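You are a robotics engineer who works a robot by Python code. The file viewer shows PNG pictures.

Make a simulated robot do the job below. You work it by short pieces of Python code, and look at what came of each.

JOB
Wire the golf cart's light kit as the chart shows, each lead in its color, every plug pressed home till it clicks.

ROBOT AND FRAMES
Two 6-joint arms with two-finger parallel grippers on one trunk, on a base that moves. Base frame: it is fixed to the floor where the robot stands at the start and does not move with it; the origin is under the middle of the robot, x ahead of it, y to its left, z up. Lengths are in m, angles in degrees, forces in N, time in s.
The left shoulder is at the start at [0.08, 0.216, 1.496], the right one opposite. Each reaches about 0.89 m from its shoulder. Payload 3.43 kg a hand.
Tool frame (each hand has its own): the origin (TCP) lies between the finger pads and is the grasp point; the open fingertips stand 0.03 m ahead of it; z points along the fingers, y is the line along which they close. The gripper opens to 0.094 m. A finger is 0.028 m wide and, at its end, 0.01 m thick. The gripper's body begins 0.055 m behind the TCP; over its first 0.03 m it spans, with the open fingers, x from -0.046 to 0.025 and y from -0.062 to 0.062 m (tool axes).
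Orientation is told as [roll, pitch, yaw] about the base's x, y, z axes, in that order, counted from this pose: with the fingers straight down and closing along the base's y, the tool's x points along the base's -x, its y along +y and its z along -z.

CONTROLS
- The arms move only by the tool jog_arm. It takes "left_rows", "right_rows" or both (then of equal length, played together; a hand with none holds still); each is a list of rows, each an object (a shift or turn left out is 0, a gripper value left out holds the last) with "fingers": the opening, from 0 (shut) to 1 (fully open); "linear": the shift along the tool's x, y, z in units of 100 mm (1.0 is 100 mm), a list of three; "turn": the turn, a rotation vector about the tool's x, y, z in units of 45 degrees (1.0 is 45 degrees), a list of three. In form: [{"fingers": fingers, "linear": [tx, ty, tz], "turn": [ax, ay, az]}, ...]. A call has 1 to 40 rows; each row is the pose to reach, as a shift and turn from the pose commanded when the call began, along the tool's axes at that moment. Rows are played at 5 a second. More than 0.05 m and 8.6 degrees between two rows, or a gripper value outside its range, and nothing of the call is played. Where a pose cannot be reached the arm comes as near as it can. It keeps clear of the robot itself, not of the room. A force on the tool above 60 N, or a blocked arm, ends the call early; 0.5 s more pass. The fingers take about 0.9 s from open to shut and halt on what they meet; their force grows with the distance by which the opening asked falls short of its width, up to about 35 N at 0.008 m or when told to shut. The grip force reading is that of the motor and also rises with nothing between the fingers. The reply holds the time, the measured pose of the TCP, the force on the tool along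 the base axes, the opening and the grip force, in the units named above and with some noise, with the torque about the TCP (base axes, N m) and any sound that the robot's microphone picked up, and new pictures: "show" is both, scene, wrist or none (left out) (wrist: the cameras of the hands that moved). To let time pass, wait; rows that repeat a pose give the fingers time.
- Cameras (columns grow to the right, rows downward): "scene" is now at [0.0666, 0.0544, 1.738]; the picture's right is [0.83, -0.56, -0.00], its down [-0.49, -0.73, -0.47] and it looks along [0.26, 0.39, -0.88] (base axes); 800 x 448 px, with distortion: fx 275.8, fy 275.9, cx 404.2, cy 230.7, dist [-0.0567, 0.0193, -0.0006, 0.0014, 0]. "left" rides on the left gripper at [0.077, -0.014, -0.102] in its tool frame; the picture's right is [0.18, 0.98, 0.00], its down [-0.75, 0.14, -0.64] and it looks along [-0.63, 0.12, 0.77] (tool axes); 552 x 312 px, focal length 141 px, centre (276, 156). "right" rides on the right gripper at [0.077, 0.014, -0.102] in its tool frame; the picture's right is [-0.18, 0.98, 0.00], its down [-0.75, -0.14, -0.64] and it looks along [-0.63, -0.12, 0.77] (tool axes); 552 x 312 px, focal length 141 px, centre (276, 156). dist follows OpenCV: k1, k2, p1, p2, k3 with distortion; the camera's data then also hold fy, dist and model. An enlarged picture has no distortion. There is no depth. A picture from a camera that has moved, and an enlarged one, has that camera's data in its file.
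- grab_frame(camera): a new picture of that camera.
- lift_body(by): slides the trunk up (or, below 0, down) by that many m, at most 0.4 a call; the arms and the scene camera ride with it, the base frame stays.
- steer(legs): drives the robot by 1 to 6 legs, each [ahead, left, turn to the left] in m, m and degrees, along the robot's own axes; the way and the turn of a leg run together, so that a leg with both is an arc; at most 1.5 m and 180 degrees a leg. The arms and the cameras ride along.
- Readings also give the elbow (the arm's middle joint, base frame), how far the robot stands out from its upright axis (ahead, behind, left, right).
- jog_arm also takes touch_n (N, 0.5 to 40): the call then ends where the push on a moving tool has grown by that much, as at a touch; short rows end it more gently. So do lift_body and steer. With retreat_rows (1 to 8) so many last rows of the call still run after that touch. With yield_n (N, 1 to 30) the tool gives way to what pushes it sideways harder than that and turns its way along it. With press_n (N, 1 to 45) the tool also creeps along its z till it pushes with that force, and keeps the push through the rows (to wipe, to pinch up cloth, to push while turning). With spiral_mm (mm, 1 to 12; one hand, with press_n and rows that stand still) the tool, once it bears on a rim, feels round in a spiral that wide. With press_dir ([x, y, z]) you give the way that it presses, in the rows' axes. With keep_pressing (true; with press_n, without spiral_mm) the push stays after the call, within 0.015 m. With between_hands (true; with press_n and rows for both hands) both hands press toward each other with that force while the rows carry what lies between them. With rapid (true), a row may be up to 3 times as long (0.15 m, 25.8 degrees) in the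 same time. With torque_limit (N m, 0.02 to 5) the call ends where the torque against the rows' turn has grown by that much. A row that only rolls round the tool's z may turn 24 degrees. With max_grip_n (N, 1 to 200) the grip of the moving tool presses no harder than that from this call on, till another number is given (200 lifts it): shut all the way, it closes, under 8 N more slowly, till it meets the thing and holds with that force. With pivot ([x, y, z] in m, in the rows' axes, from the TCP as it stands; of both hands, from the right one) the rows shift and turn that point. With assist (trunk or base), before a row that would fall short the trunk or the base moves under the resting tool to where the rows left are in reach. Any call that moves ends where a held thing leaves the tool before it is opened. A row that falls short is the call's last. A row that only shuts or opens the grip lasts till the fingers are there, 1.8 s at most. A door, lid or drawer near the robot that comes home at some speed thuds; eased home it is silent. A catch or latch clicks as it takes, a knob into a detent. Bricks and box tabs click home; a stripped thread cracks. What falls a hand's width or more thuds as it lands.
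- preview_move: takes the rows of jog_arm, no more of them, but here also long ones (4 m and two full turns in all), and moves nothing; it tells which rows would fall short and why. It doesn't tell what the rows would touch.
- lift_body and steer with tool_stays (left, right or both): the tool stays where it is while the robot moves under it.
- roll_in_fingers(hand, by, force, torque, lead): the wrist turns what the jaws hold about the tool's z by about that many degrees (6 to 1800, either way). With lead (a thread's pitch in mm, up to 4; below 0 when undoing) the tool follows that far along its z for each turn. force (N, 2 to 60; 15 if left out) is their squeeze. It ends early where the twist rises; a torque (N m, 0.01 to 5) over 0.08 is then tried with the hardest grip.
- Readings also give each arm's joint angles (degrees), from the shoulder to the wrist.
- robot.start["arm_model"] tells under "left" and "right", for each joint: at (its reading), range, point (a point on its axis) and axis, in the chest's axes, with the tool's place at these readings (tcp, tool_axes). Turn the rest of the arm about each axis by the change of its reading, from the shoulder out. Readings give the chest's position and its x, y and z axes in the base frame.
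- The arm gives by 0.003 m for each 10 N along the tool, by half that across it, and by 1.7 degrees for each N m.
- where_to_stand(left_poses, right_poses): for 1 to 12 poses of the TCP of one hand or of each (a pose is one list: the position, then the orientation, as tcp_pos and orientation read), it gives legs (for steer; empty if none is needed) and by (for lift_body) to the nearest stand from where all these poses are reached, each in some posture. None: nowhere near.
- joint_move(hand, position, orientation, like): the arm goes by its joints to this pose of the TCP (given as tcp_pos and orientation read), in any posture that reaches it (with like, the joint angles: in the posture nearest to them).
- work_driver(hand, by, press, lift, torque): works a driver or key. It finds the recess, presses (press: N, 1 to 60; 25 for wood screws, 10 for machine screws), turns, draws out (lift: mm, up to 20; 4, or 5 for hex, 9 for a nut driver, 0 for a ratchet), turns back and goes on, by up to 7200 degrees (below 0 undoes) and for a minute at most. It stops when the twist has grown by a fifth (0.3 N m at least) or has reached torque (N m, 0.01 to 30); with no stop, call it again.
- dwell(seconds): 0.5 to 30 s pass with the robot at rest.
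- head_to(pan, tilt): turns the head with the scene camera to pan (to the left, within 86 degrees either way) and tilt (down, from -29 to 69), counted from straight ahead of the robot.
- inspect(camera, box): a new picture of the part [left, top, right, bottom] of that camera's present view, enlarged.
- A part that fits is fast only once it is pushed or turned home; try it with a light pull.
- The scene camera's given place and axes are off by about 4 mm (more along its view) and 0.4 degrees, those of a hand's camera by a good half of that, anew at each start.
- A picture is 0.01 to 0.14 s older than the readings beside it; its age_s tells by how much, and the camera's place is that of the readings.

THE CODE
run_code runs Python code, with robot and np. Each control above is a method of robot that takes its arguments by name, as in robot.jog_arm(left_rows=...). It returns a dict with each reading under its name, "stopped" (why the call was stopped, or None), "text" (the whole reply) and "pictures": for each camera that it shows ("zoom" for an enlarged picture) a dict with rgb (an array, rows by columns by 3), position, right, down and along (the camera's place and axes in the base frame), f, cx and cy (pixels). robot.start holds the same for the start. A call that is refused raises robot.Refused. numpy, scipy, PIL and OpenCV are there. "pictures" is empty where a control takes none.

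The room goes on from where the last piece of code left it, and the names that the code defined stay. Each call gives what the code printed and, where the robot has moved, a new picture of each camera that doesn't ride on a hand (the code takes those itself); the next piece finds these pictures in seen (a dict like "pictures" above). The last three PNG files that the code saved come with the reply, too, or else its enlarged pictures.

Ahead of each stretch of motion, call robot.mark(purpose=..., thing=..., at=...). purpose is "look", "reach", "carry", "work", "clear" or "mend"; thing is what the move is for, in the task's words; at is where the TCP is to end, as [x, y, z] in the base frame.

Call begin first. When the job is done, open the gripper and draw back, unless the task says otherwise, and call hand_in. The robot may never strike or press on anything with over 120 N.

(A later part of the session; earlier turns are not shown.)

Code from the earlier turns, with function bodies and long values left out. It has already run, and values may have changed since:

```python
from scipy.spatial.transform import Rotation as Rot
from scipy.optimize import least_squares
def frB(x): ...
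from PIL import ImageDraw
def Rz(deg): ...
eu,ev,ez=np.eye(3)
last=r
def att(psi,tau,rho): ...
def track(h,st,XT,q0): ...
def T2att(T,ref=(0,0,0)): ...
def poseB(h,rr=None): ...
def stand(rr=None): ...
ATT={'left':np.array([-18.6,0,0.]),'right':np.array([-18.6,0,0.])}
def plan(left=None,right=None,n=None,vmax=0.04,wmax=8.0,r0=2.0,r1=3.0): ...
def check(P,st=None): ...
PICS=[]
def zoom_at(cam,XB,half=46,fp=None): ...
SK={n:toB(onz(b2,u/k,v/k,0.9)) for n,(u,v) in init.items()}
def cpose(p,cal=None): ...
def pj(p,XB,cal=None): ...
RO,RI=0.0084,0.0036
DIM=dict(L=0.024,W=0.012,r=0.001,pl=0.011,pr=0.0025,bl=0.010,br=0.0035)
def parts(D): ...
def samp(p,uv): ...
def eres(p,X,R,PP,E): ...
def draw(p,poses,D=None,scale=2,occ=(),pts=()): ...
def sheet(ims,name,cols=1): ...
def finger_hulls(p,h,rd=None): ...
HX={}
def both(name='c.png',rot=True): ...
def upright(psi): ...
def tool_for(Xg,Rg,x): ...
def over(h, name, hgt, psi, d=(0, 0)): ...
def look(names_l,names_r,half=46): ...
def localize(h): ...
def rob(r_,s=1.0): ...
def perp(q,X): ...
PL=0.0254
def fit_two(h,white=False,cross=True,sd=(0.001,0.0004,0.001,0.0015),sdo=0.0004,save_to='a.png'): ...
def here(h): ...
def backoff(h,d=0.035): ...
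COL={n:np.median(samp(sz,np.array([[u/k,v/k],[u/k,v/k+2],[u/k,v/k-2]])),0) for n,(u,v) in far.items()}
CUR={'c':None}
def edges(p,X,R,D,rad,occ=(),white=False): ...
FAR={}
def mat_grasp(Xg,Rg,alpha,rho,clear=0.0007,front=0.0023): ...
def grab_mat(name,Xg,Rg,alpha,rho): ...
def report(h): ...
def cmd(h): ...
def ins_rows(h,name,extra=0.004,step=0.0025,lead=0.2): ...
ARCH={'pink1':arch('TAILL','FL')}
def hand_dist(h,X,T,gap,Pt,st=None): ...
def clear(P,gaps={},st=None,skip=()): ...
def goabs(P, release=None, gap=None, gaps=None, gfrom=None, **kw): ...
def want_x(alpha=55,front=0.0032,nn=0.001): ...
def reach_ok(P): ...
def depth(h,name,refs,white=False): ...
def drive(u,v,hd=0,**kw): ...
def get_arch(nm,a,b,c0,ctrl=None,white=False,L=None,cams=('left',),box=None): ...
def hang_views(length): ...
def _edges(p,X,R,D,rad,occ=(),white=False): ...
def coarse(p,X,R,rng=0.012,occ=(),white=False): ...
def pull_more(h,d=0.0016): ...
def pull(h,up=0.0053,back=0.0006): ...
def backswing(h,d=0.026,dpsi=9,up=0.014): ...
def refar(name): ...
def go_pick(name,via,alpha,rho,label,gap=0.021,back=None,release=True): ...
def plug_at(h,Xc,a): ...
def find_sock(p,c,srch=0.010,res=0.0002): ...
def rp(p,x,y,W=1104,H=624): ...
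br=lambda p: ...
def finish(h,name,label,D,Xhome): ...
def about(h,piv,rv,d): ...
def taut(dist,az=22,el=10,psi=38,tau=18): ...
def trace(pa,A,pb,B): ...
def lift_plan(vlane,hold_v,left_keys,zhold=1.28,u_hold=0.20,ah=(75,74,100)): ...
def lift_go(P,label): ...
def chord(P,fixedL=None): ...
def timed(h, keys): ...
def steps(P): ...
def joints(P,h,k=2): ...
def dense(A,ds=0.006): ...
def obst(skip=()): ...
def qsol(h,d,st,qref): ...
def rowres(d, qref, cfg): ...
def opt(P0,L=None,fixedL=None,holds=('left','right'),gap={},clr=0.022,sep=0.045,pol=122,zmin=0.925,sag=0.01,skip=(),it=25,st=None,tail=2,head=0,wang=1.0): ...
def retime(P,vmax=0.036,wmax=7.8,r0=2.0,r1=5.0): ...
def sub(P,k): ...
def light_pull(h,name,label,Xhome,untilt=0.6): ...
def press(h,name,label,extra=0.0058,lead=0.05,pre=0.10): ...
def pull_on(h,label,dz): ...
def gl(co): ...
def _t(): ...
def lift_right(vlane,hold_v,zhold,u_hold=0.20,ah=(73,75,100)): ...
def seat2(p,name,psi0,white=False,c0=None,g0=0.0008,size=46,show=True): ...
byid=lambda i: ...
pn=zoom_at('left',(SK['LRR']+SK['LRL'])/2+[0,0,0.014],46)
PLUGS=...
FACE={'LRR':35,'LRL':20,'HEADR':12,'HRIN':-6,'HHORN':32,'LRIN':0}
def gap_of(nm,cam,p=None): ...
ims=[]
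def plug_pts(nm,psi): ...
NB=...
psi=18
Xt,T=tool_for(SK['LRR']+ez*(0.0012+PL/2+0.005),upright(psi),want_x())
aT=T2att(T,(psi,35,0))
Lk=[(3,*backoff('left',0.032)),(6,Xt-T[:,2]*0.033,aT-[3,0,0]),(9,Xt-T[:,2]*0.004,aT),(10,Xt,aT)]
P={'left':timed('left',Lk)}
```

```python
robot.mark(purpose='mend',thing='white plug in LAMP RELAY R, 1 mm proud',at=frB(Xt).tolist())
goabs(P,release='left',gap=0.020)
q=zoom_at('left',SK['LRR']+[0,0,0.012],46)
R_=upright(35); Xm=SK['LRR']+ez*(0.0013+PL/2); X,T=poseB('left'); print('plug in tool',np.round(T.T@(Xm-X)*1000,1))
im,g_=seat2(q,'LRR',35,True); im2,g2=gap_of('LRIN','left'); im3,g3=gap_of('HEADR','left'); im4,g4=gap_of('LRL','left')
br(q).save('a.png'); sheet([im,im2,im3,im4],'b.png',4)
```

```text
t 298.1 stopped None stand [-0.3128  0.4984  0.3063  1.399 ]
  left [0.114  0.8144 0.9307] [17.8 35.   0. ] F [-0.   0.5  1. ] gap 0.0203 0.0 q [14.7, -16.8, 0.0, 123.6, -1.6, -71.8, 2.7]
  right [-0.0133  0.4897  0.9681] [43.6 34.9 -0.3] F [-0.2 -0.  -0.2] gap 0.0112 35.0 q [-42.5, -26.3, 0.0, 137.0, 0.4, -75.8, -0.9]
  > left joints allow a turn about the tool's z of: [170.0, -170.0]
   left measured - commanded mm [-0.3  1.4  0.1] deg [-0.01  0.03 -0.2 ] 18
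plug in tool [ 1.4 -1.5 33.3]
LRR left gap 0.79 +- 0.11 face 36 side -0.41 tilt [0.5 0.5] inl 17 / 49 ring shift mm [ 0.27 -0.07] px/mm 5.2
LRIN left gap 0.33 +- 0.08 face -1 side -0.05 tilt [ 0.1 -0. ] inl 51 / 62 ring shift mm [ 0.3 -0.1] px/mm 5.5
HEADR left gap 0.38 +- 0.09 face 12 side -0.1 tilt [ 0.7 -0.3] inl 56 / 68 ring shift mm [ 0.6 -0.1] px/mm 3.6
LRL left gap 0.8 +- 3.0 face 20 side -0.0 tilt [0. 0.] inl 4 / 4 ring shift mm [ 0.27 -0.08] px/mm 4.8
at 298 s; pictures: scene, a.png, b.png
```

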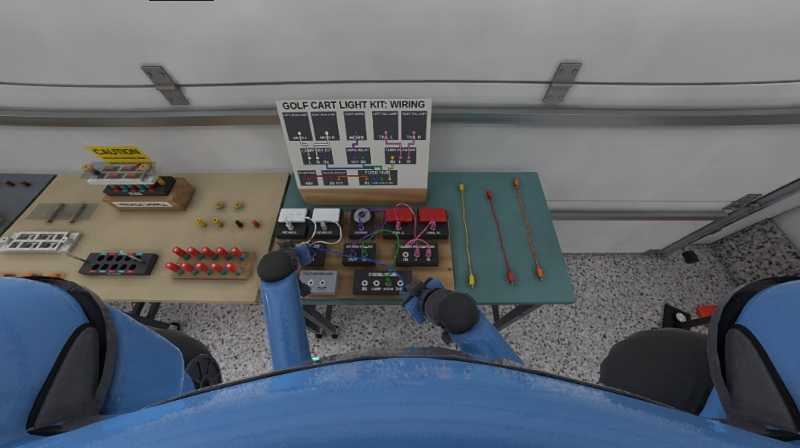

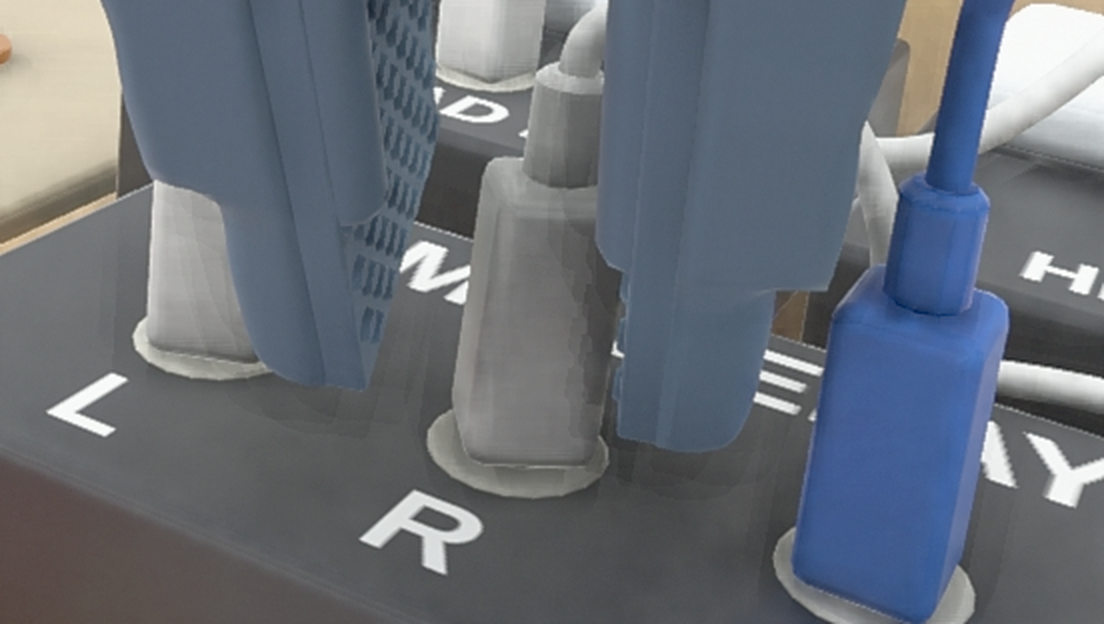

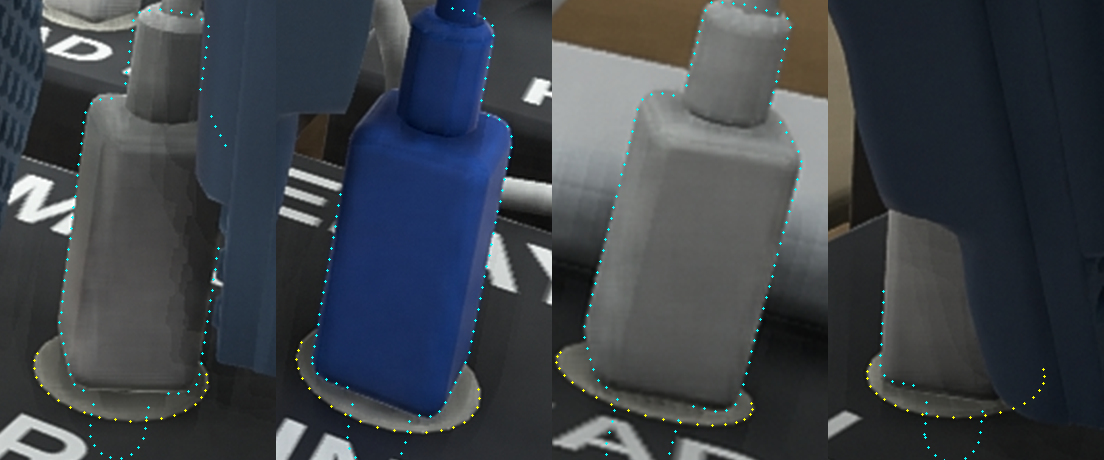

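```python
Xc,Tc=cmd('left'); c0=np.r_[Xc-Tc[:,1]*0.0011,T2att(Tc,ATT['left'])]; z0=poseB('left')[0][2]
goabs({'left':np.array([c0]*2)},gaps={'left':0.0})
piv=c0[:3]+(SK['LRR']-[0,0,0.004]-poseB('left')[0]); rv=Rz(18)@np.array([0,1.,0])*np.radians(0.7); z1=poseB('left')[0][2]
D=np.array([about('left',piv,rv*w,-ez*0.0066*w) for w in (0.3,0.6,0.85,1,1)])
robot.mark(purpose='work',thing='white plug in LAMP RELAY R',at=frB(c0[:3]-[0,0,0.001]).tolist())
goabs({'left':D},touch_n=22); print('down mm',(poseB('left')[0][2]-z1)*1000)
q=zoom_at('left',SK['LRR']+[0,0,0.012],46); br(q).save('a.png')
```

```text
t 298.7 stopped None stand [-0.3134  0.4984  0.3063  1.399 ]
  left [0.114 0.812 0.929] [17.8 35.   0.1] F [-0.5  0.7 -0.7] gap 0.0112 35.6 q [14.2, -16.9, 0.0, 123.4, -2.0, -71.6, 3.3]
  right [-0.0136  0.4895  0.9676] [43.5 34.9 -0.3] F [ 0.9  0.9 -0.4] gap 0.0112 35.3 q [-42.5, -26.3, 0.0, 137.0, 0.4, -75.8, -0.9]
  > left joints allow a turn about the tool's z of: [170.0, -160.0]
   left measured - commanded mm [-0.7 -0.  -1.4] deg [ 0.06  0.01 -0.28] 19
t 299.9 stopped None stand [-0.3166  0.4989  0.3063  1.4003]
  left [0.1141 0.8119 0.9291] [17.9 35.   0.1] F [-3.4  0.4 10.8] gap 0.0112 35.0 q [14.2, -16.7, 0.0, 123.1, -2.1, -71.6, 3.4]
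  right [-0.0145  0.4889  0.9686] [43.5 35.  -0.2] F [-0.1 -0.4  0.1] gap 0.0112 34.8 q [-42.5, -26.3, 0.0, 136.9, 0.4, -75.7, -0.9]
  > left joints allow a turn about the tool's z of: [170.0, -160.0]
   left measured - commanded mm [-1.1 -0.3  5.1] deg [ 0.29 -0.67 -0.12] 20
down mm 0.124018420120664
at 300 s; pictures: scene, a.png
```

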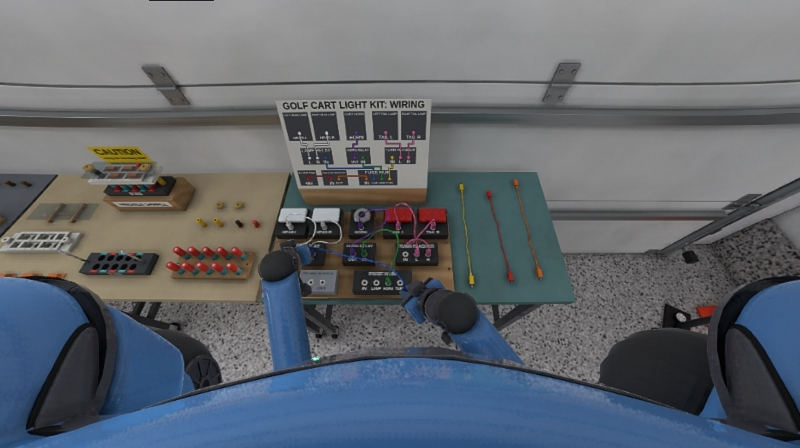

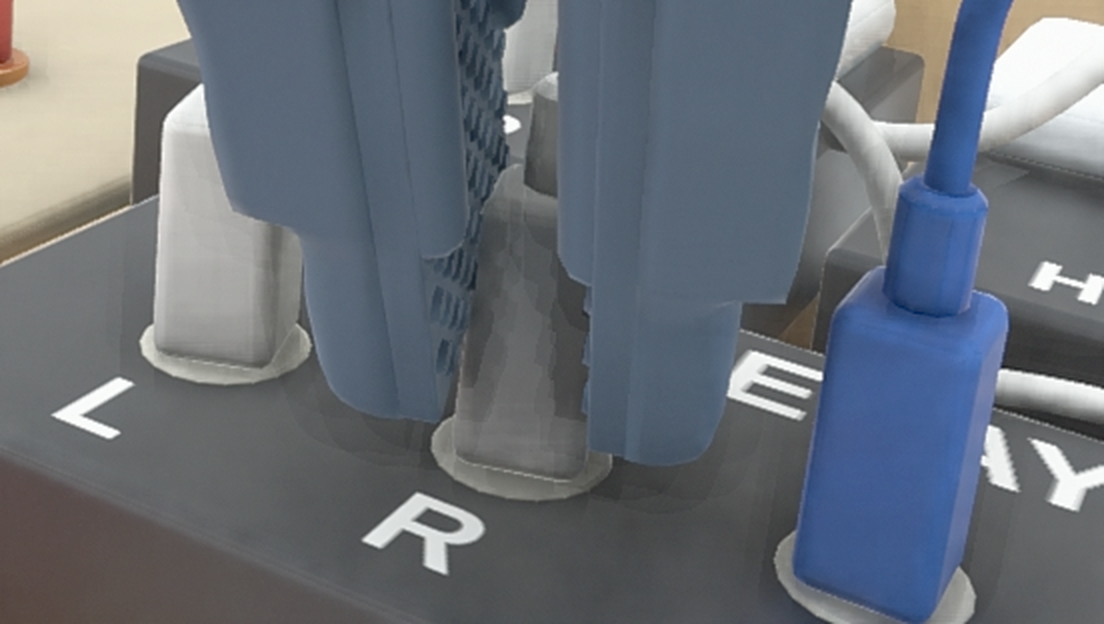

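```python
FACE['LRR']=18
Lk=[(3,*backoff('left',0.042)),(8,(0.072,0.80,1.0),(-12,35,0))]
P={'left':timed('left',Lk)}; check(P); steps(P); assert reach_ok(P)
robot.mark(purpose='clear',thing='white plug in LAMP RELAY R',at=frB(P['left'][-1,:3]).tolist())
goabs(P,release='left',gap=0.021)
ims=[gap_of(n_,'left')[0] for n_ in ('LRR','LRL','LRIN')]; sheet(ims,'a.png',4)
robot.mark(purpose='carry',thing='blue lead to FUSE HUB LAMP',at=frB(here('right')[:3]+[0,0.08,0]).tolist())
drive(-0.315,0.58)
both()
```

```text
left 8 rows; margin 10.3 max step 11.7 end [ 29. -17.   0. 137.  22. -92. -35.]
   left path 0.083 steps mm [11, 17, 14, 11, 11, 10, 7, 3] deg [0, 0, 0, 3, 7, 9, 7, 3]
every row is in reach
Traceback (most recent call last):
  File "code170", line 5, in <module>
    goabs(P,release='left',gap=0.021)
    ~~~~~^^^^^^^^^^^^^^^^^^^^^^^^^^^^
  File "code61", line 27, in goabs
    return go(P,gaps=gaps,gfrom=gfrom,**kw)
  File "code50", line 11, in go
    rr=robot.jog_arm(**a,**kw)
Refused: row 8 steps farther than a row can; nothing moved
at 300 s; pictures: scene
```

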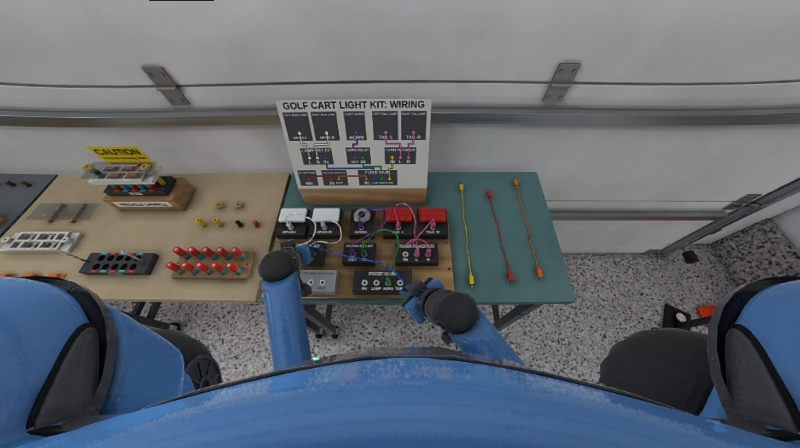

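```python
Lk=[(3,*backoff('left',0.042)),(8,(0.072,0.80,1.0),(-6,35,0))]
P={'left':timed('left',Lk)}; check(P); steps(P); assert reach_ok(P)
robot.mark(purpose='clear',thing='white plug in LAMP RELAY R',at=frB(P['left'][-1,:3]).tolist())
goabs(P,release='left',gap=0.021)
ims=[gap_of(n_,'left')[0] for n_ in ('LRR','LRL','LRIN')]; sheet(ims,'a.png',4)
robot.mark(purpose='carry',thing='blue lead to FUSE HUB LAMP',at=frB(here('right')[:3]+[0,0.08,0]).tolist())
drive(-0.315,0.58)
both()
```

```text
left 8 rows; margin 9.4 max step 9.6 end [ 26. -18.   0. 138.  18. -89. -28.]
   left path 0.083 steps mm [11, 17, 14, 11, 11, 10, 7, 3] deg [0, 0, 0, 2, 6, 7, 6, 2]
every row is in reach
t 302.6 stopped None stand [-0.3146  0.4973  0.3063  1.3995]
  left [0.0718 0.8002 1.0004] [-5.8 35.3  0.5] F [-0.  -0.3 -0.3] gap 0.0212 0.0 q [26.8, -19.1, 0.0, 138.0, 18.3, -88.3, -28.8]
  right [-0.0139  0.4892  0.9683] [43.6 34.9 -0.2] F [ 0.3 -0.  -0.6] gap 0.0112 34.9 q [-42.5, -26.3, 0.0, 137.0, 0.4, -75.8, -0.9]
  > left joints allow a turn about the tool's z of: [140.0, -200.0]
   left measured - commanded mm [-0.3  0.1  0.4] deg [ 0.22 -0.31 -0.15] 21
LRR left gap 1.21 +- 0.16 face 19 side -0.09 tilt [ 0.8 -0.3] inl 51 / 61 ring shift mm [0.48 0.74] px/mm 3.6
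LRL left gap 0.73 +- 0.15 face 21 side 0.01 tilt [ 0.1 -0.3] inl 44 / 61 ring shift mm [0.53 0.78] px/mm 3.5
LRIN left gap 0.54 +- 0.11 face -1 side -0.1 tilt [ 0.6 -0.2] inl 73 / 79 ring shift mm [0.52 0.7 ] px/mm 3.6
t 304.4 stopped None stand [-0.3136  0.5823 -0.0271  1.4007]
  left [0.0736 0.8798 1.0001] [-6.  35.3  0.4] F [ 0.4 -0.4  0.2] gap 0.0212 0.1 q [26.7, -19.1, 0.0, 138.0, 18.2, -88.3, -28.6]
  right [-0.0142  0.5692  0.9677] [43.3 34.9 -0.1] F [-0.8 -0.3 -0.2] gap 0.0112 35.1 q [-42.6, -26.3, 0.0, 137.0, 0.3, -75.8, -0.9]
at 305 s; pictures: scene, a.png, c.png
```

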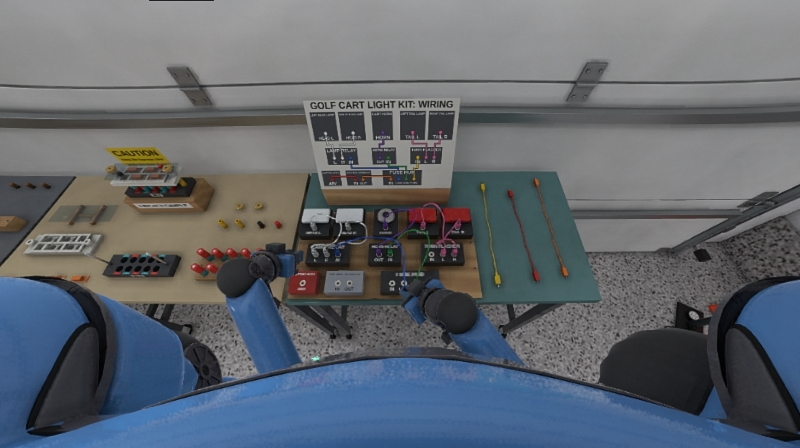

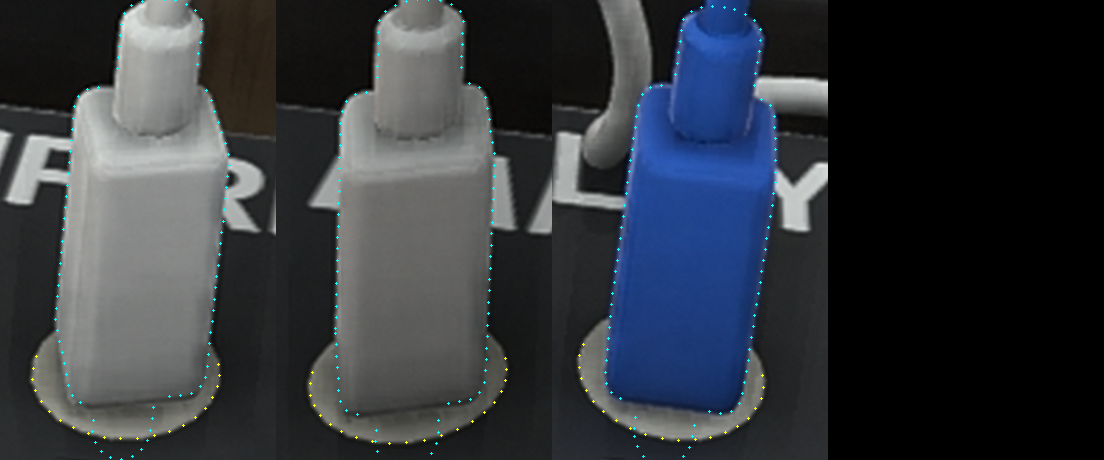

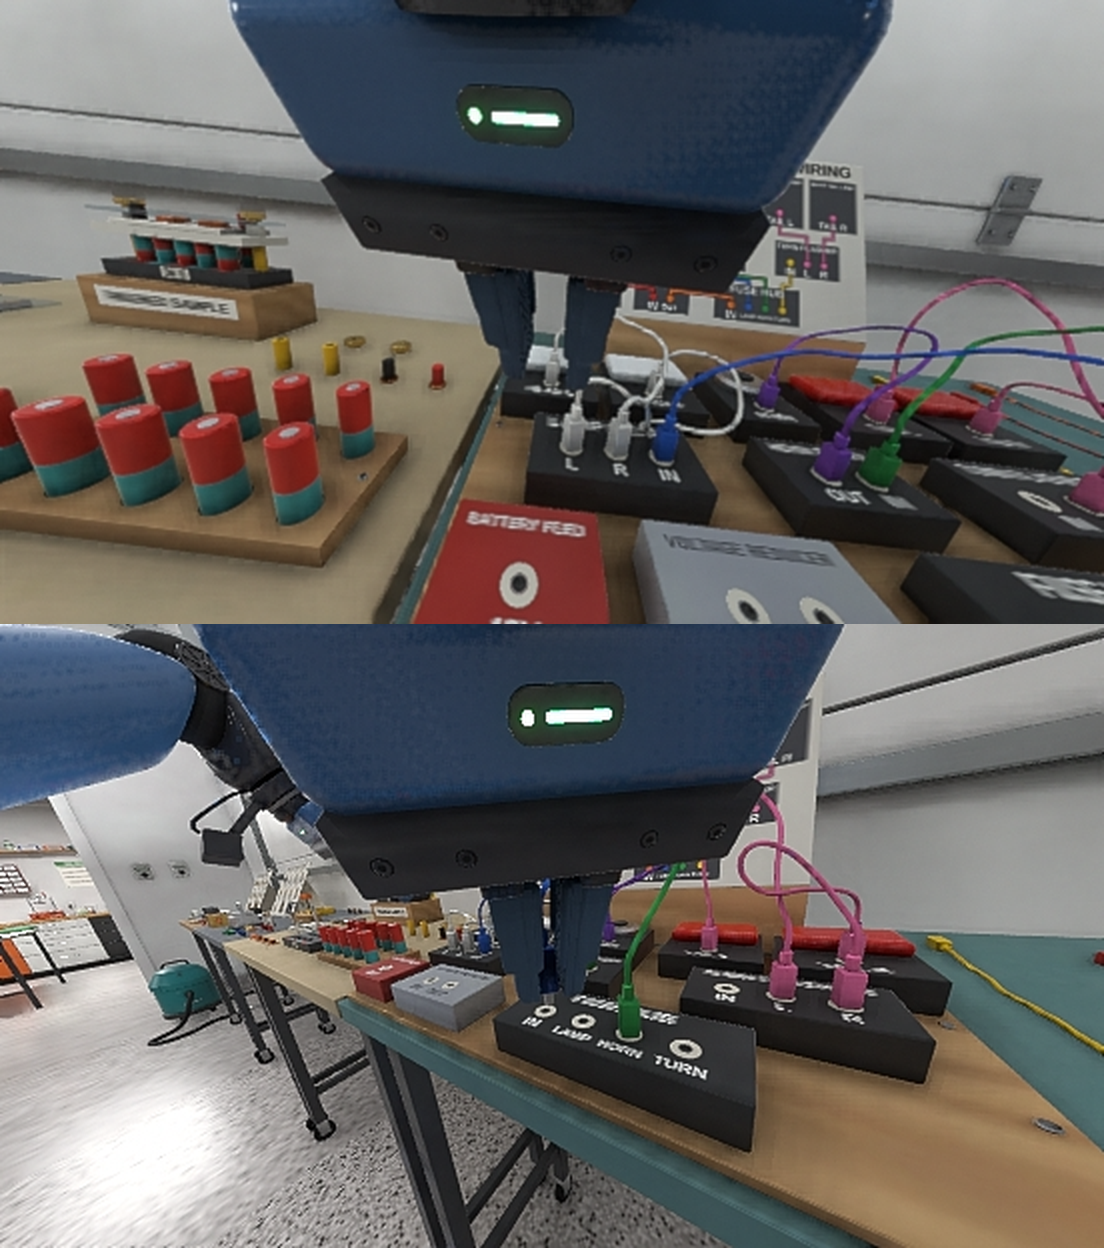

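```python
S='HLAMP'
P=plan(right=[over('right',S,0.026,30,(-0.022,0.002)),over('right',S,0.010,20)],vmax=0.02,wmax=6,r1=3); check(P); clear(P); steps(P); joints(P,'right',1); assert reach_ok(P)
robot.mark(purpose='carry',thing='blue lead to FUSE HUB LAMP',at=frB(P['right'][-1,:3]).tolist())
goabs(P)
look(['HIN+HLAMP','VIN+VOUT'],['HIN+HLAMP','HTURN']); localize('left'); localize('right')
HX['right'],_=fit_two('right',sd=(0.0008,0.0003,0.0008,0.001),save_to=None); HX['right'],_=fit_two('right',sd=(0.0006,0.0003,0.0006,0.0008),save_to='a.png'); report('right'); ins_rows('right','HLAMP');
```

```text
right 7 rows; margin 10.4 max step 6.8 end [-49. -20.   0. 128. -17. -77.  29.]
   right to green 9 mm fingers row 6 | end 9 fingers
   hands apart 204 mm body row 6
   right path 0.046 steps mm [2, 5, 8, 9, 11, 8, 3] deg [2, 4, 5, 5, 4, 3, 1]
[[-43 -26   0 137  -1 -76   2]
 [-45 -25   0 136  -5 -76   7]
 [-48 -24   0 134  -9 -76  14]
 [-49 -23   0 132 -12 -77  20]
 [-49 -21   0 130 -15 -77  25]
 [-50 -20   0 129 -16 -77  28]
 [-49 -20   0 128 -17 -77  29]]
every row is in reach
t 307.0 stopped None stand [-0.3138  0.5814 -0.0379  1.4002]
  left [0.074  0.8786 0.9995] [-6.1 35.3  0.4] F [-0.5  0.3 -0.7] gap 0.0212 0.1 q [26.7, -19.1, 0.0, 138.0, 18.2, -88.3, -28.6]
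  right [0.0232 0.5789 0.9437] [20.1 34.8  0.2] F [-0.1 -0.4  0.4] gap 0.0112 34.9 q [-49.5, -19.6, 0.0, 128.0, -16.7, -77.6, 28.6]
  > right joints allow a turn about the tool's z of: [140.0, -200.0]
   right measured - commanded mm [0.6 0.7 0.6] deg [ 0.04  0.03 -0.04] 2
left 406 []
right 407 [('HIN', [1.1, 1.6], 0.94), ('HLAMP', [1.0, 1.6], 0.94)]
right 408 [('HTURN', [1.0, 1.3], 0.95)]
right located: shift mm [-0.54 -1.4  -0.31] turn 0.01 n 3 rms 0.21
right in hand [-5.01  0.04 29.99 54.87  0.    0.  ] n 34 0 rms 0.65
right in hand [-4.94  0.09 29.86 54.7   0.    0.  ] n 33 0 rms 0.51
right plug front clear of fingertips mm 1.64 tip edge middle at n 3.95
tip over socket mm [-0.08 -0.2  10.47] axis [-0.009 -0.002 -1.   ]
at 307 s; pictures: scene, a.png
```

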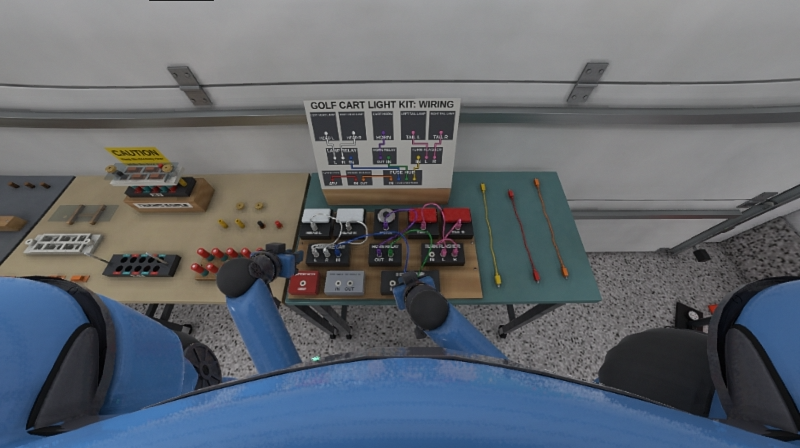

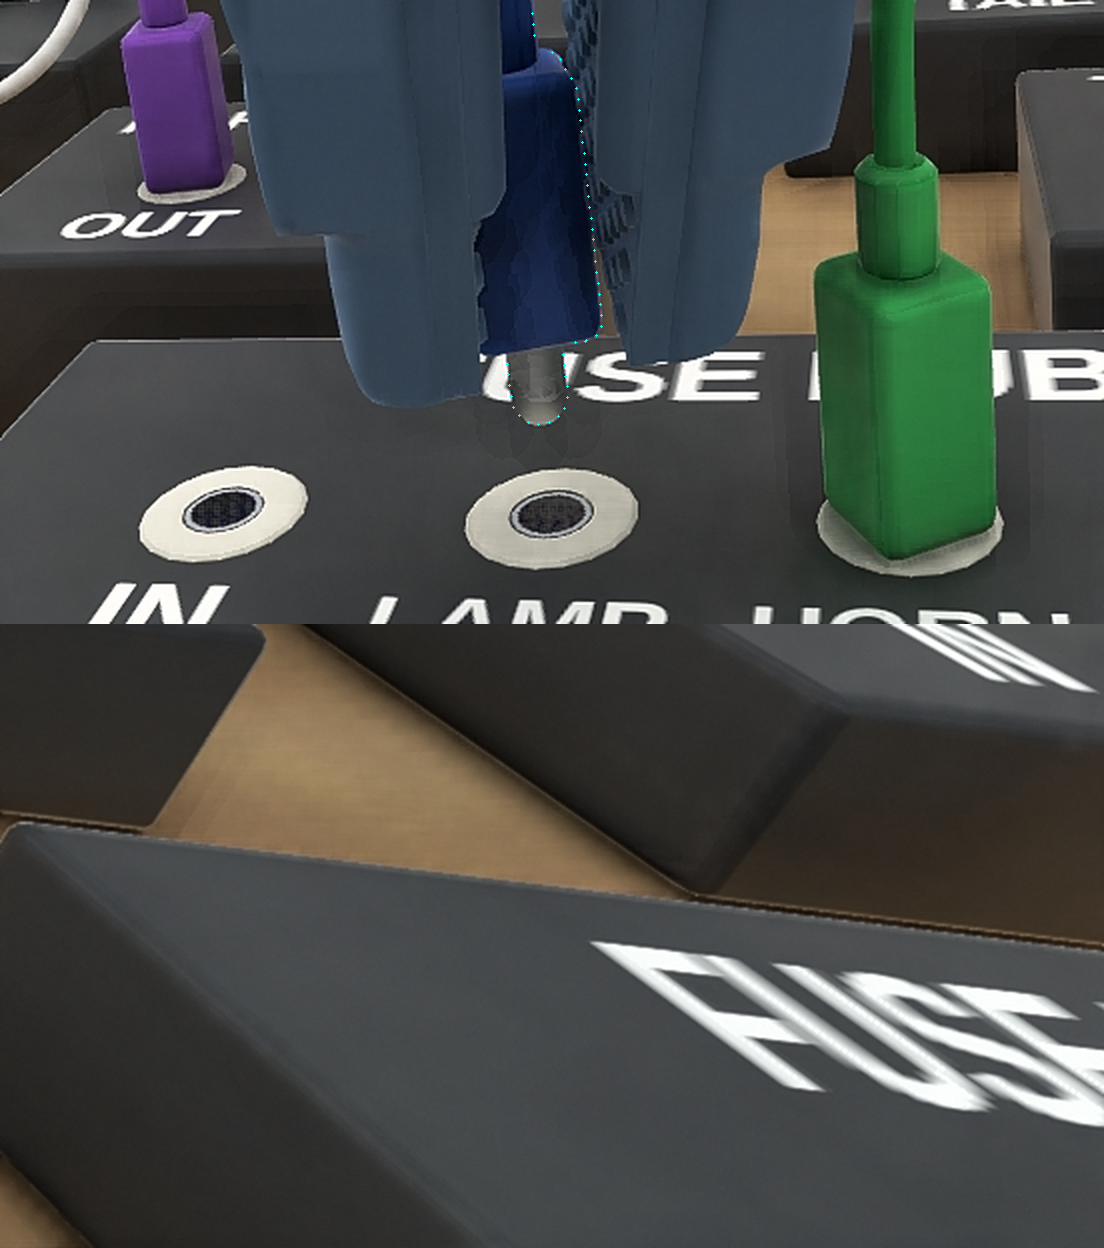

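```python
d_=np.array([HX['right'][0]-0.077,HX['right'][2]+0.102]); d_/=np.linalg.norm(d_); HX['right'][[0,2]]+=d_*0.0007; print(np.round(HX['right']*1000,2))
ok=press('right','HLAMP','blue plug into FUSE HUB LAMP',extra=0.0060); print(ok)
depth('right','HLAMP',['HIN','HTURN'])
```

```text
[-5.31  0.09 30.46 54.7 ]
tip over socket mm [ 0.52  0.02 10.19] axis [-0.009 -0.002 -1.   ]
t 309.3 stopped None stand [-0.316   0.5808 -0.0434  1.4001]
  left [0.0724 0.8788 1.0002] [-5.9 35.4  0.5] F [-0.1  0.4  0.4] gap 0.0212 0.1 q [26.7, -19.1, 0.0, 138.0, 18.2, -88.2, -28.6]
  right [0.0211 0.5784 0.9236] [19.6 35.8 -0.4] F [-1.6 -1.7 15.3] gap 0.0112 34.5 q [-50.4, -20.5, 0.0, 124.6, -18.3, -73.1, 30.8]
  > right joints allow a turn about the tool's z of: [140.0, -200.0]
  > heard: snap
   right measured - commanded mm [-1.4  0.1  6.5] deg [ 0.24 -1.22 -0.07] 3
from home mm [-1.24 -0.37  0.17]
t 310.2 stopped None stand [-0.3142  0.581  -0.0325  1.4006]
  left [0.0737 0.879  1.0001] [-6.2 35.3  0.3] F [-1.1 -0.8 -0.5] gap 0.0212 0.0 q [26.7, -19.0, 0.0, 138.0, 18.2, -88.3, -28.6]
  right [0.0217 0.5779 0.9238] [19.6 35.2 -0.3] F [-0.6  1.1 -2.1] gap 0.0112 35.1 q [-50.2, -20.4, 0.0, 124.9, -17.8, -73.9, 30.5]
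  > right joints allow a turn about the tool's z of: [140.0, -200.0]
   right measured - commanded mm [-0.2 -0.2 -1.1] deg [-0.23  0.2  -0.12] 4
after pull, from home mm [-0.62 -0.87  0.35]
True
right located: shift mm [-0.36 -0.35 -0.01] turn 0.01 n 2 rms 0.18
right in hand [-5.36 -0.   30.46 54.8   0.    0.  ] n 25 0 rms 0.87
HLAMP front face over socket mm [-0.33 -0.04  0.65]
at 310 s; pictures: scene, a.png
```

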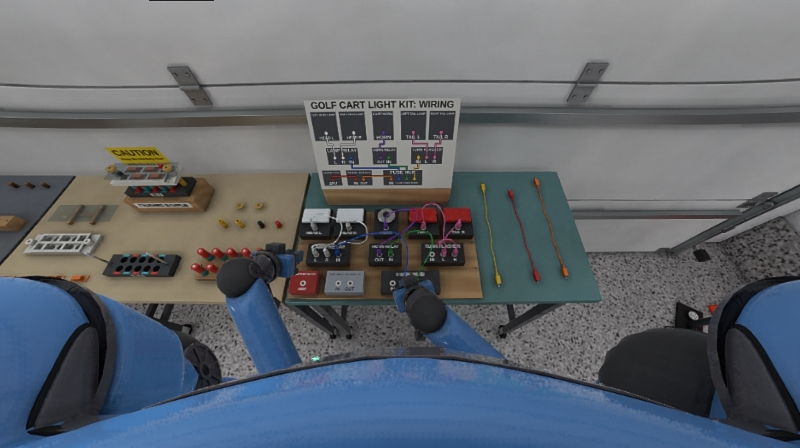

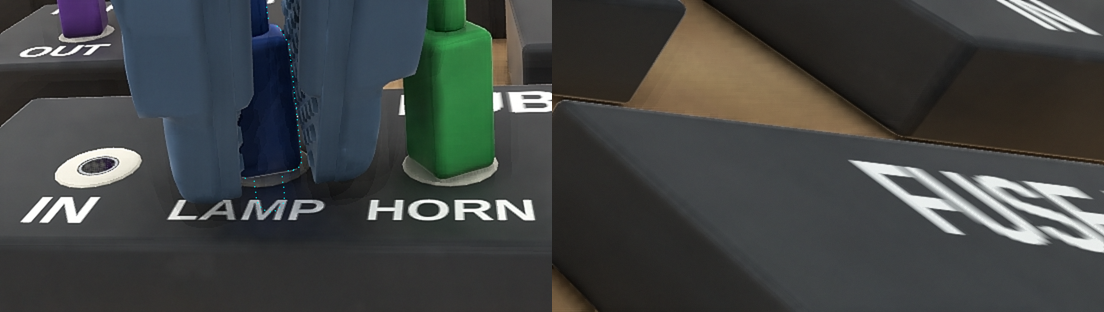

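```python
FACE['HLAMP']=20
get_arch('blue','LRIN','HLAMP',COL['blue'],ctrl=[[0.135,0.765,0.965],[0.135,0.71,0.985],[0.13,0.655,1.0],[0.11,0.605,1.015],[0.075,0.58,1.005],[0.047,0.582,0.965]],L=0.353,cams=('left','right'))
ARCH['plugs']=np.concatenate([plug_pts(n_,FACE[n_]) for n_ in ('HHORN',)])
name='red'; refar(name); Xp,ap=mat_grasp(*FAR[name],55,180); u_,v_=FAR[name][0][:2]
via=[((-0.012,0.52,0.975),(26,39,6)),((0.03,0.41,1.0),(20,44,25)),((0.12,0.31,1.02),(12,48,70)),((u_-0.09,v_+0.012,0.975),(5,55,155))]
bk=backswing('right',0.030,5,0.02)
P=plan(right=[bk]+via+[(Xp+[0,0,0.022],ap)],vmax=0.042,wmax=8.3); check(P); clear(P,{'right':0.020}); print(reach_ok(P)); joints(P,'right'); print(np.round(P['right'][:8],3))
print([round(hand_dist('right',d[:3],att(*d[3:]),0.020,np.r_[ARCH['plugs'],dense(ARCH['green'])])[0]*1000) for d in P['right'][:8]])
```

```text
blue [[0.129, 0.764, 0.962], [0.144, 0.699, 0.987], [0.145, 0.638, 1.004], [0.122, 0.583, 0.977], [0.065, 0.581, 0.956]]
plug [0.3838 0.204  3.4635] n 88 rms 0.26
right 28 rows; margin 2.9 max step 16.5 end [ 22.  18.   0.  70.  33. -41. 139.]
   right to green 7 mm fingers row 0 | end 223 forearm
   right to blue 6 mm tips row 0 | end 283 forearm
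   right to plugs 9 mm tips row 0 | end 260 forearm
   hands apart 211 mm body row 0
every row is in reach
True
[[-51 -22   0 127 -17 -74  29]
 [-44 -33   0 140 -12 -70  23]
 [-14 -38   0 144   7 -64   8]
 [  8 -34   0 143  20 -69   3]
 [ 17 -28   0 141  24 -74  13]
 [ 21 -22   0 138  25 -76  27]
 [ 23 -16   0 134  26 -76  43]
 [ 25 -12   0 129  27 -74  58]
 [ 26  -7   0 123  28 -71  72]
 [ 26  -3   0 116  28 -68  87]
 [ 26   1   0 109  29 -63 102]
 [ 25   6   0 100  29 -58 118]
 [ 23  12   0  87  29 -51 132]
 [ 22  17   0  72  32 -42 138]]
[[ 0.009  0.575  0.931 21.801 35.249 -0.327]
 [-0.008  0.559  0.951 25.071 35.571  0.138]
 [-0.012  0.524  0.973 25.986 38.692  5.313]
 [-0.006  0.485  0.985 25.01  40.831 11.114]
 [ 0.01   0.448  0.993 22.733 42.468 17.068]
 [ 0.026  0.416  0.999 20.443 43.741 23.358]
 [ 0.041  0.393  1.004 18.783 44.697 30.242]
 [ 0.055  0.373  1.008 17.28  45.446 37.291]]
[7, 17, 34, 47, 67, 88, 106, 118]
at 310 s; pictures: scene, c.png, b.png
```

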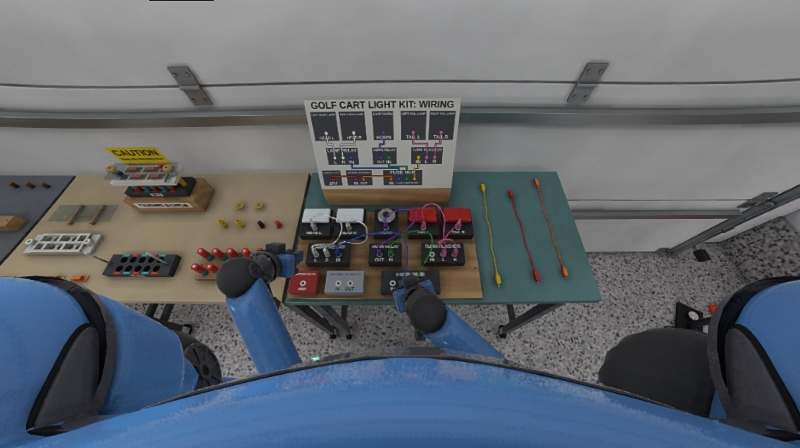

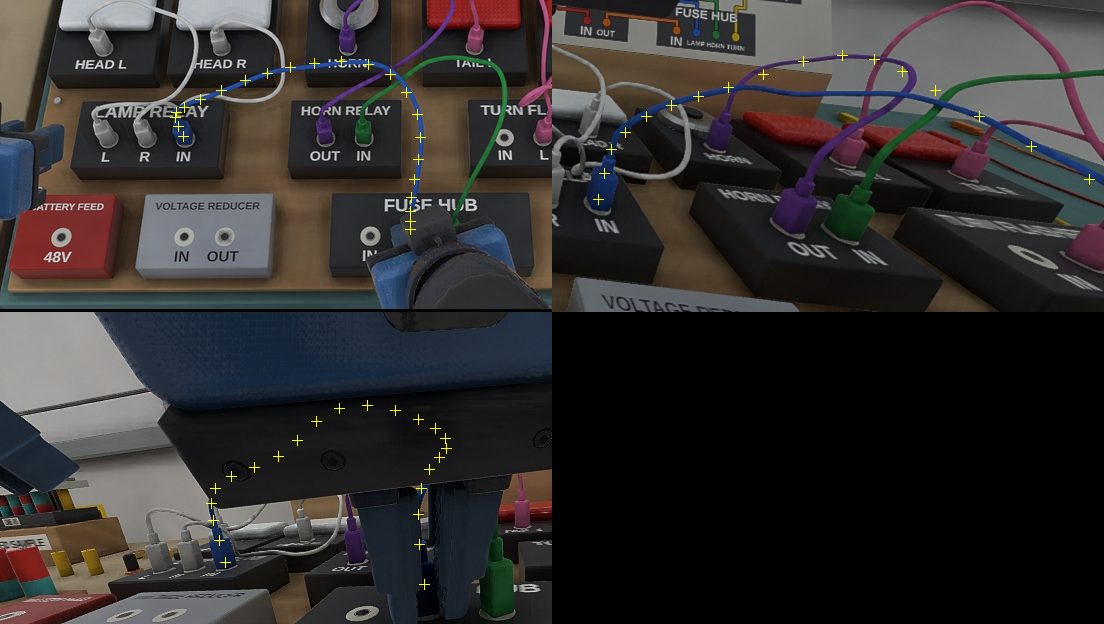

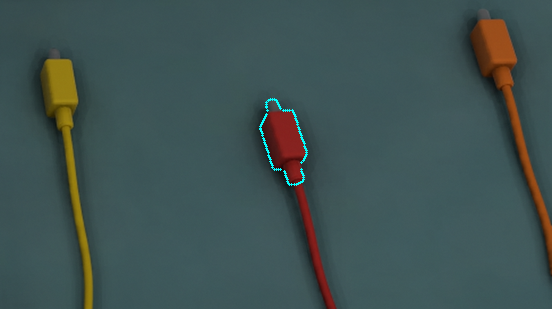

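```python
via=[((0.002,0.515,0.968),(27,38,5)),((0.045,0.41,0.995),(20,43,25)),((0.13,0.31,1.015),(12,48,70)),((u_-0.09,v_+0.012,0.975),(5,55,155))]
Xg,Rg=go_pick(name,via,55,180,'red lead, far plug',gap=0.020,back=bk,release=True)
```

```text
[0.3616 0.2027 0.8794] [  3.4635  55.     180.    ]
right 28 rows; margin 5.0 max step 13.7 end [ 22.  18.   0.  70.  33. -41. 139.]
   right to green 7 mm fingers row 0 | end 223 forearm
   right to blue 6 mm tips row 0 | end 283 forearm
   right to plugs 9 mm tips row 0 | end 260 forearm
   hands apart 210 mm body row 0
every row is in reach
t 316.9 stopped None stand [-0.3142  0.5806 -0.0379  1.4007]
  left [0.0737 0.8787 0.9999] [-6.1 35.3  0.4] F [-0.1  0.7  1. ] gap 0.0212 0.1 q [26.7, -19.1, 0.0, 138.0, 18.2, -88.3, -28.6]
  right [0.3606 0.201  0.9029] [  3.2  55.1 179.8] F [ 0.2 -0.2  1.4] gap 0.0204 0.0 q [22.1, 17.6, 0.0, 71.0, 32.3, -40.9, 139.1]
  > right joints allow a turn about the tool's z of: [30.0, -310.0]
   right measured - commanded mm [-0.5 -0.9  0.5] deg [-0.12 -0.09 -0.08] 5
plug [0.3837 0.2045 3.6338] n 98 rms 0.56
at 317 s; pictures: scene, a.png
```

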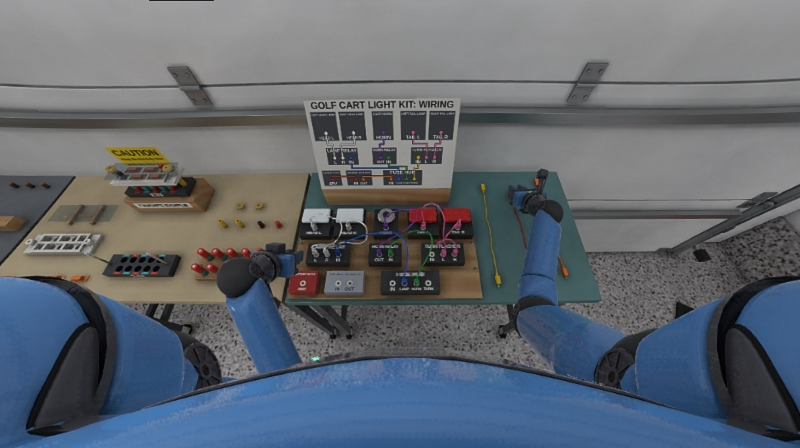

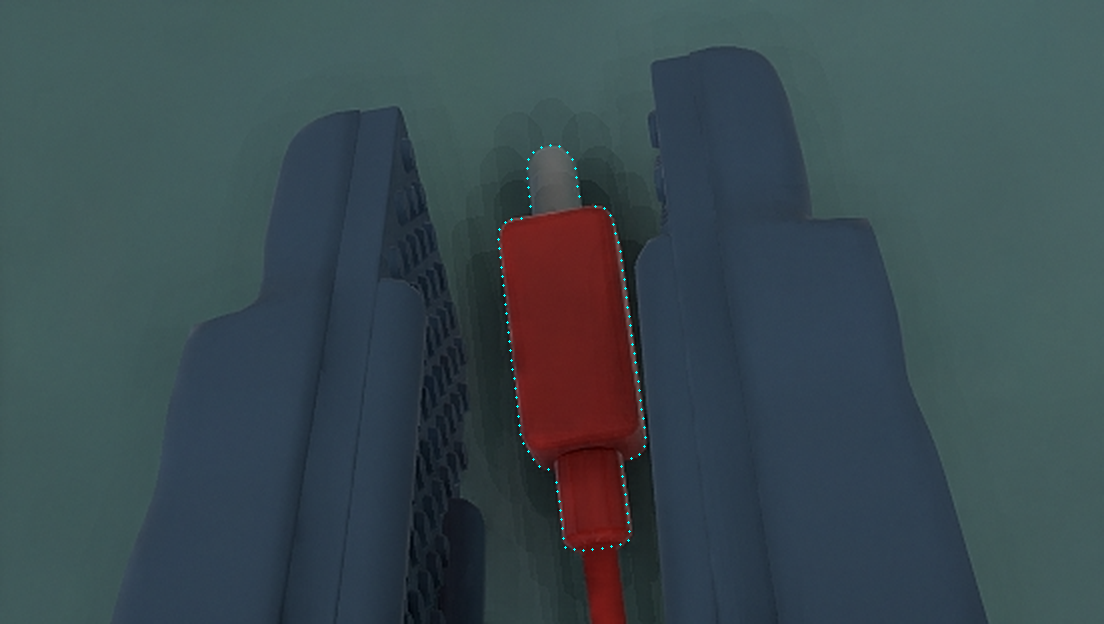

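```python
print(grab_mat(name,Xg-Rg[:,0]*0.0005,Rg,55,180))
Rk=lift_right(0.204,0.29,1.255)
Lk=[((0.10,0.80,1.035),(-15,40,0)),((0.135,0.68,1.075),(-28,45,0)),((0.15,0.55,1.10),(-38,48,0)),((0.155,0.45,1.085),(-43,46,0)),((0.157,0.375,1.035),(-45,38,0)),((0.16,0.345,1.0),(-45,35,0))]
P=plan(left=Lk,right=Rk,vmax=0.036,r1=6); check(P); clear(P,{'left':0.044}); joints(P,'right',3); joints(P,'left',3); print(reach_ok(P))
```

```text
t 318.4 stopped None stand [-0.314   0.5805 -0.0379  1.4007]
  left [0.0739 0.8787 0.9999] [-6.1 35.3  0.4] F [-0.2  0.1 -0.7] gap 0.0212 0.0 q [26.7, -19.1, 0.0, 138.0, 18.2, -88.3, -28.6]
  right [0.362  0.2057 0.8795] [  4.1  55.  180.3] F [0.7 0.2 0.1] gap 0.0204 0.1 q [21.8, 18.5, 0.0, 65.2, 36.2, -37.3, 134.5]
  > right joints allow a turn about the tool's z of: [30.0, -300.0]
   right measured - commanded mm [0.1 1.1 0.6] deg [ 0.11 -0.06  0.14] 6
off mm [0.9 2.7 0.2]
t 319.2 stopped None stand [-0.3141  0.5807 -0.0379  1.4007]
  left [0.0738 0.8787 0.9999] [-6.1 35.3  0.4] F [-0.  -0.4  0. ] gap 0.0212 0.0 q [26.7, -19.1, 0.0, 138.0, 18.2, -88.3, -28.6]
  right [0.3621 0.2057 0.8792] [  4.1  55.  180.3] F [0.3 0.6 0.5] gap 0.0111 34.7 q [21.8, 18.6, 0.0, 65.1, 36.3, -37.2, 134.4]
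  > right joints allow a turn about the tool's z of: [30.0, -300.0]
   right measured - commanded mm [0.1 0.7 0.2] deg [ 0.09 -0.04  0.11] 7
in hand [-6.5  -0.26 31.6  54.7 ] from [-6.81  0.   30.41 55.  ] n 58 rms 0.81
right plug front clear of fingertips mm 2.16 tip edge middle at n 6.23
True
left 22 rows; margin 5.1 max step 6.3 end [-50.  23.   0.  90.  -3. -78.   5.]
right 22 rows; margin 1.8 max step 8.5 end [  35.   30.    0.  106.   92. -113.   54.]
   left to pink1 28 mm tips row 13 | end 60 body
   hands apart 125 mm wrist row 21
[[  22   18    0   68   34  -39  137]
 [  24   14    0   89   31  -56  134]
 [  29   14    0   97   43  -68  108]
 [  33   15    0  100   55  -80   86]
 [  37   19    0  101   67  -92   68]
 [  38   26    0  100   80 -103   56]
 [  36   30    0  103   89 -111   53]
 [  35   30    0  106   92 -113   54]]
[[ 25 -19   0 139  18 -88 -28]
 [  8 -17   0 142  16 -87 -20]
 [ -8 -10   0 141  13 -88 -14]
 [-22  -2   0 137   9 -88  -8]
 [-35   6   0 127   4 -86  -4]
 [-44  15   0 112   0 -83   0]
 [-49  21   0  96  -2 -80   3]
 [-50  23   0  90  -3 -78   5]]
every row is in reach
True
at 319 s; pictures: scene, a.png
```

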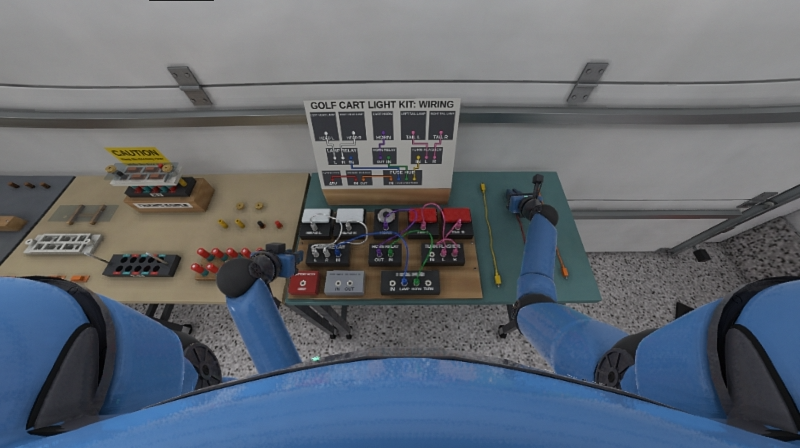

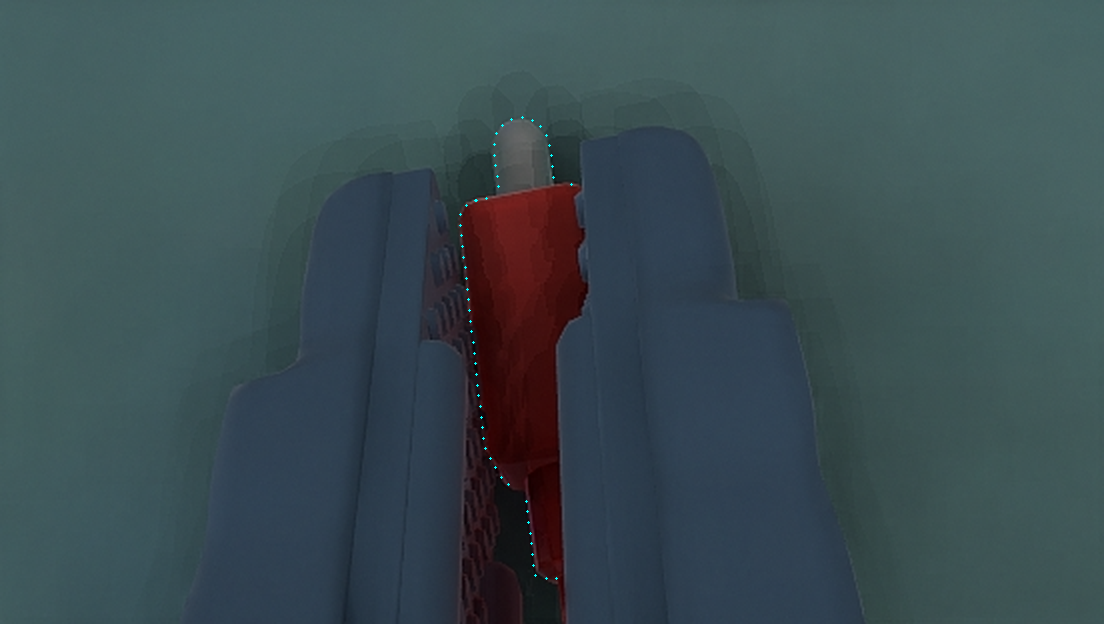

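```python
Rk=lift_right(0.204,0.292,1.25,u_hold=0.205,ah=(70,75,100))
P=plan(left=Lk,right=Rk,vmax=0.036,r1=7); check(P); clear(P,{'left':0.044})
lift_go(P,'red lead')
G,ps=hang_views(0.31)
```

```text
left 22 rows; margin 5.1 max step 6.1 end [-50.  23.   0.  90.  -3. -78.   5.]
right 22 rows; margin 4.0 max step 8.8 end [  35.   29.    0.  107.   90. -111.   54.]
   left to pink1 27 mm tips row 13 | end 60 body
   hands apart 125 mm wrist row 21
every row is in reach
t 324.7 stopped None stand [-0.3141  0.5804 -0.0379  1.4007]
  left [0.1605 0.3461 0.9993] [-45.   35.2  -0.2] F [-0.1 -0.2  0.2] gap 0.0443 0.0 q [-49.7, 22.6, 0.0, 89.9, -2.9, -77.3, 4.7]
  right [0.2063 0.2923 1.2499] [ 69.8  74.8 100.1] F [ 0.7 -0.3  0.4] gap 0.0111 34.9 q [34.7, 28.6, 0.0, 107.7, 89.6, -110.9, 54.4]
  > left joints allow a turn about the tool's z of: [170.0, -160.0]
  > right joints allow a turn about the tool's z of: [110.0, -220.0]
   left measured - commanded mm [-0.3  0.4 -1. ] deg [-0.12 -0.02  0.12] 2
   right measured - commanded mm [ 1.   0.1 -0.1] deg [-0.11  0.13 -0.23] 8
guess [0.2392 0.2553 0.9766]
at 328 s; pictures: scene, a.png
```

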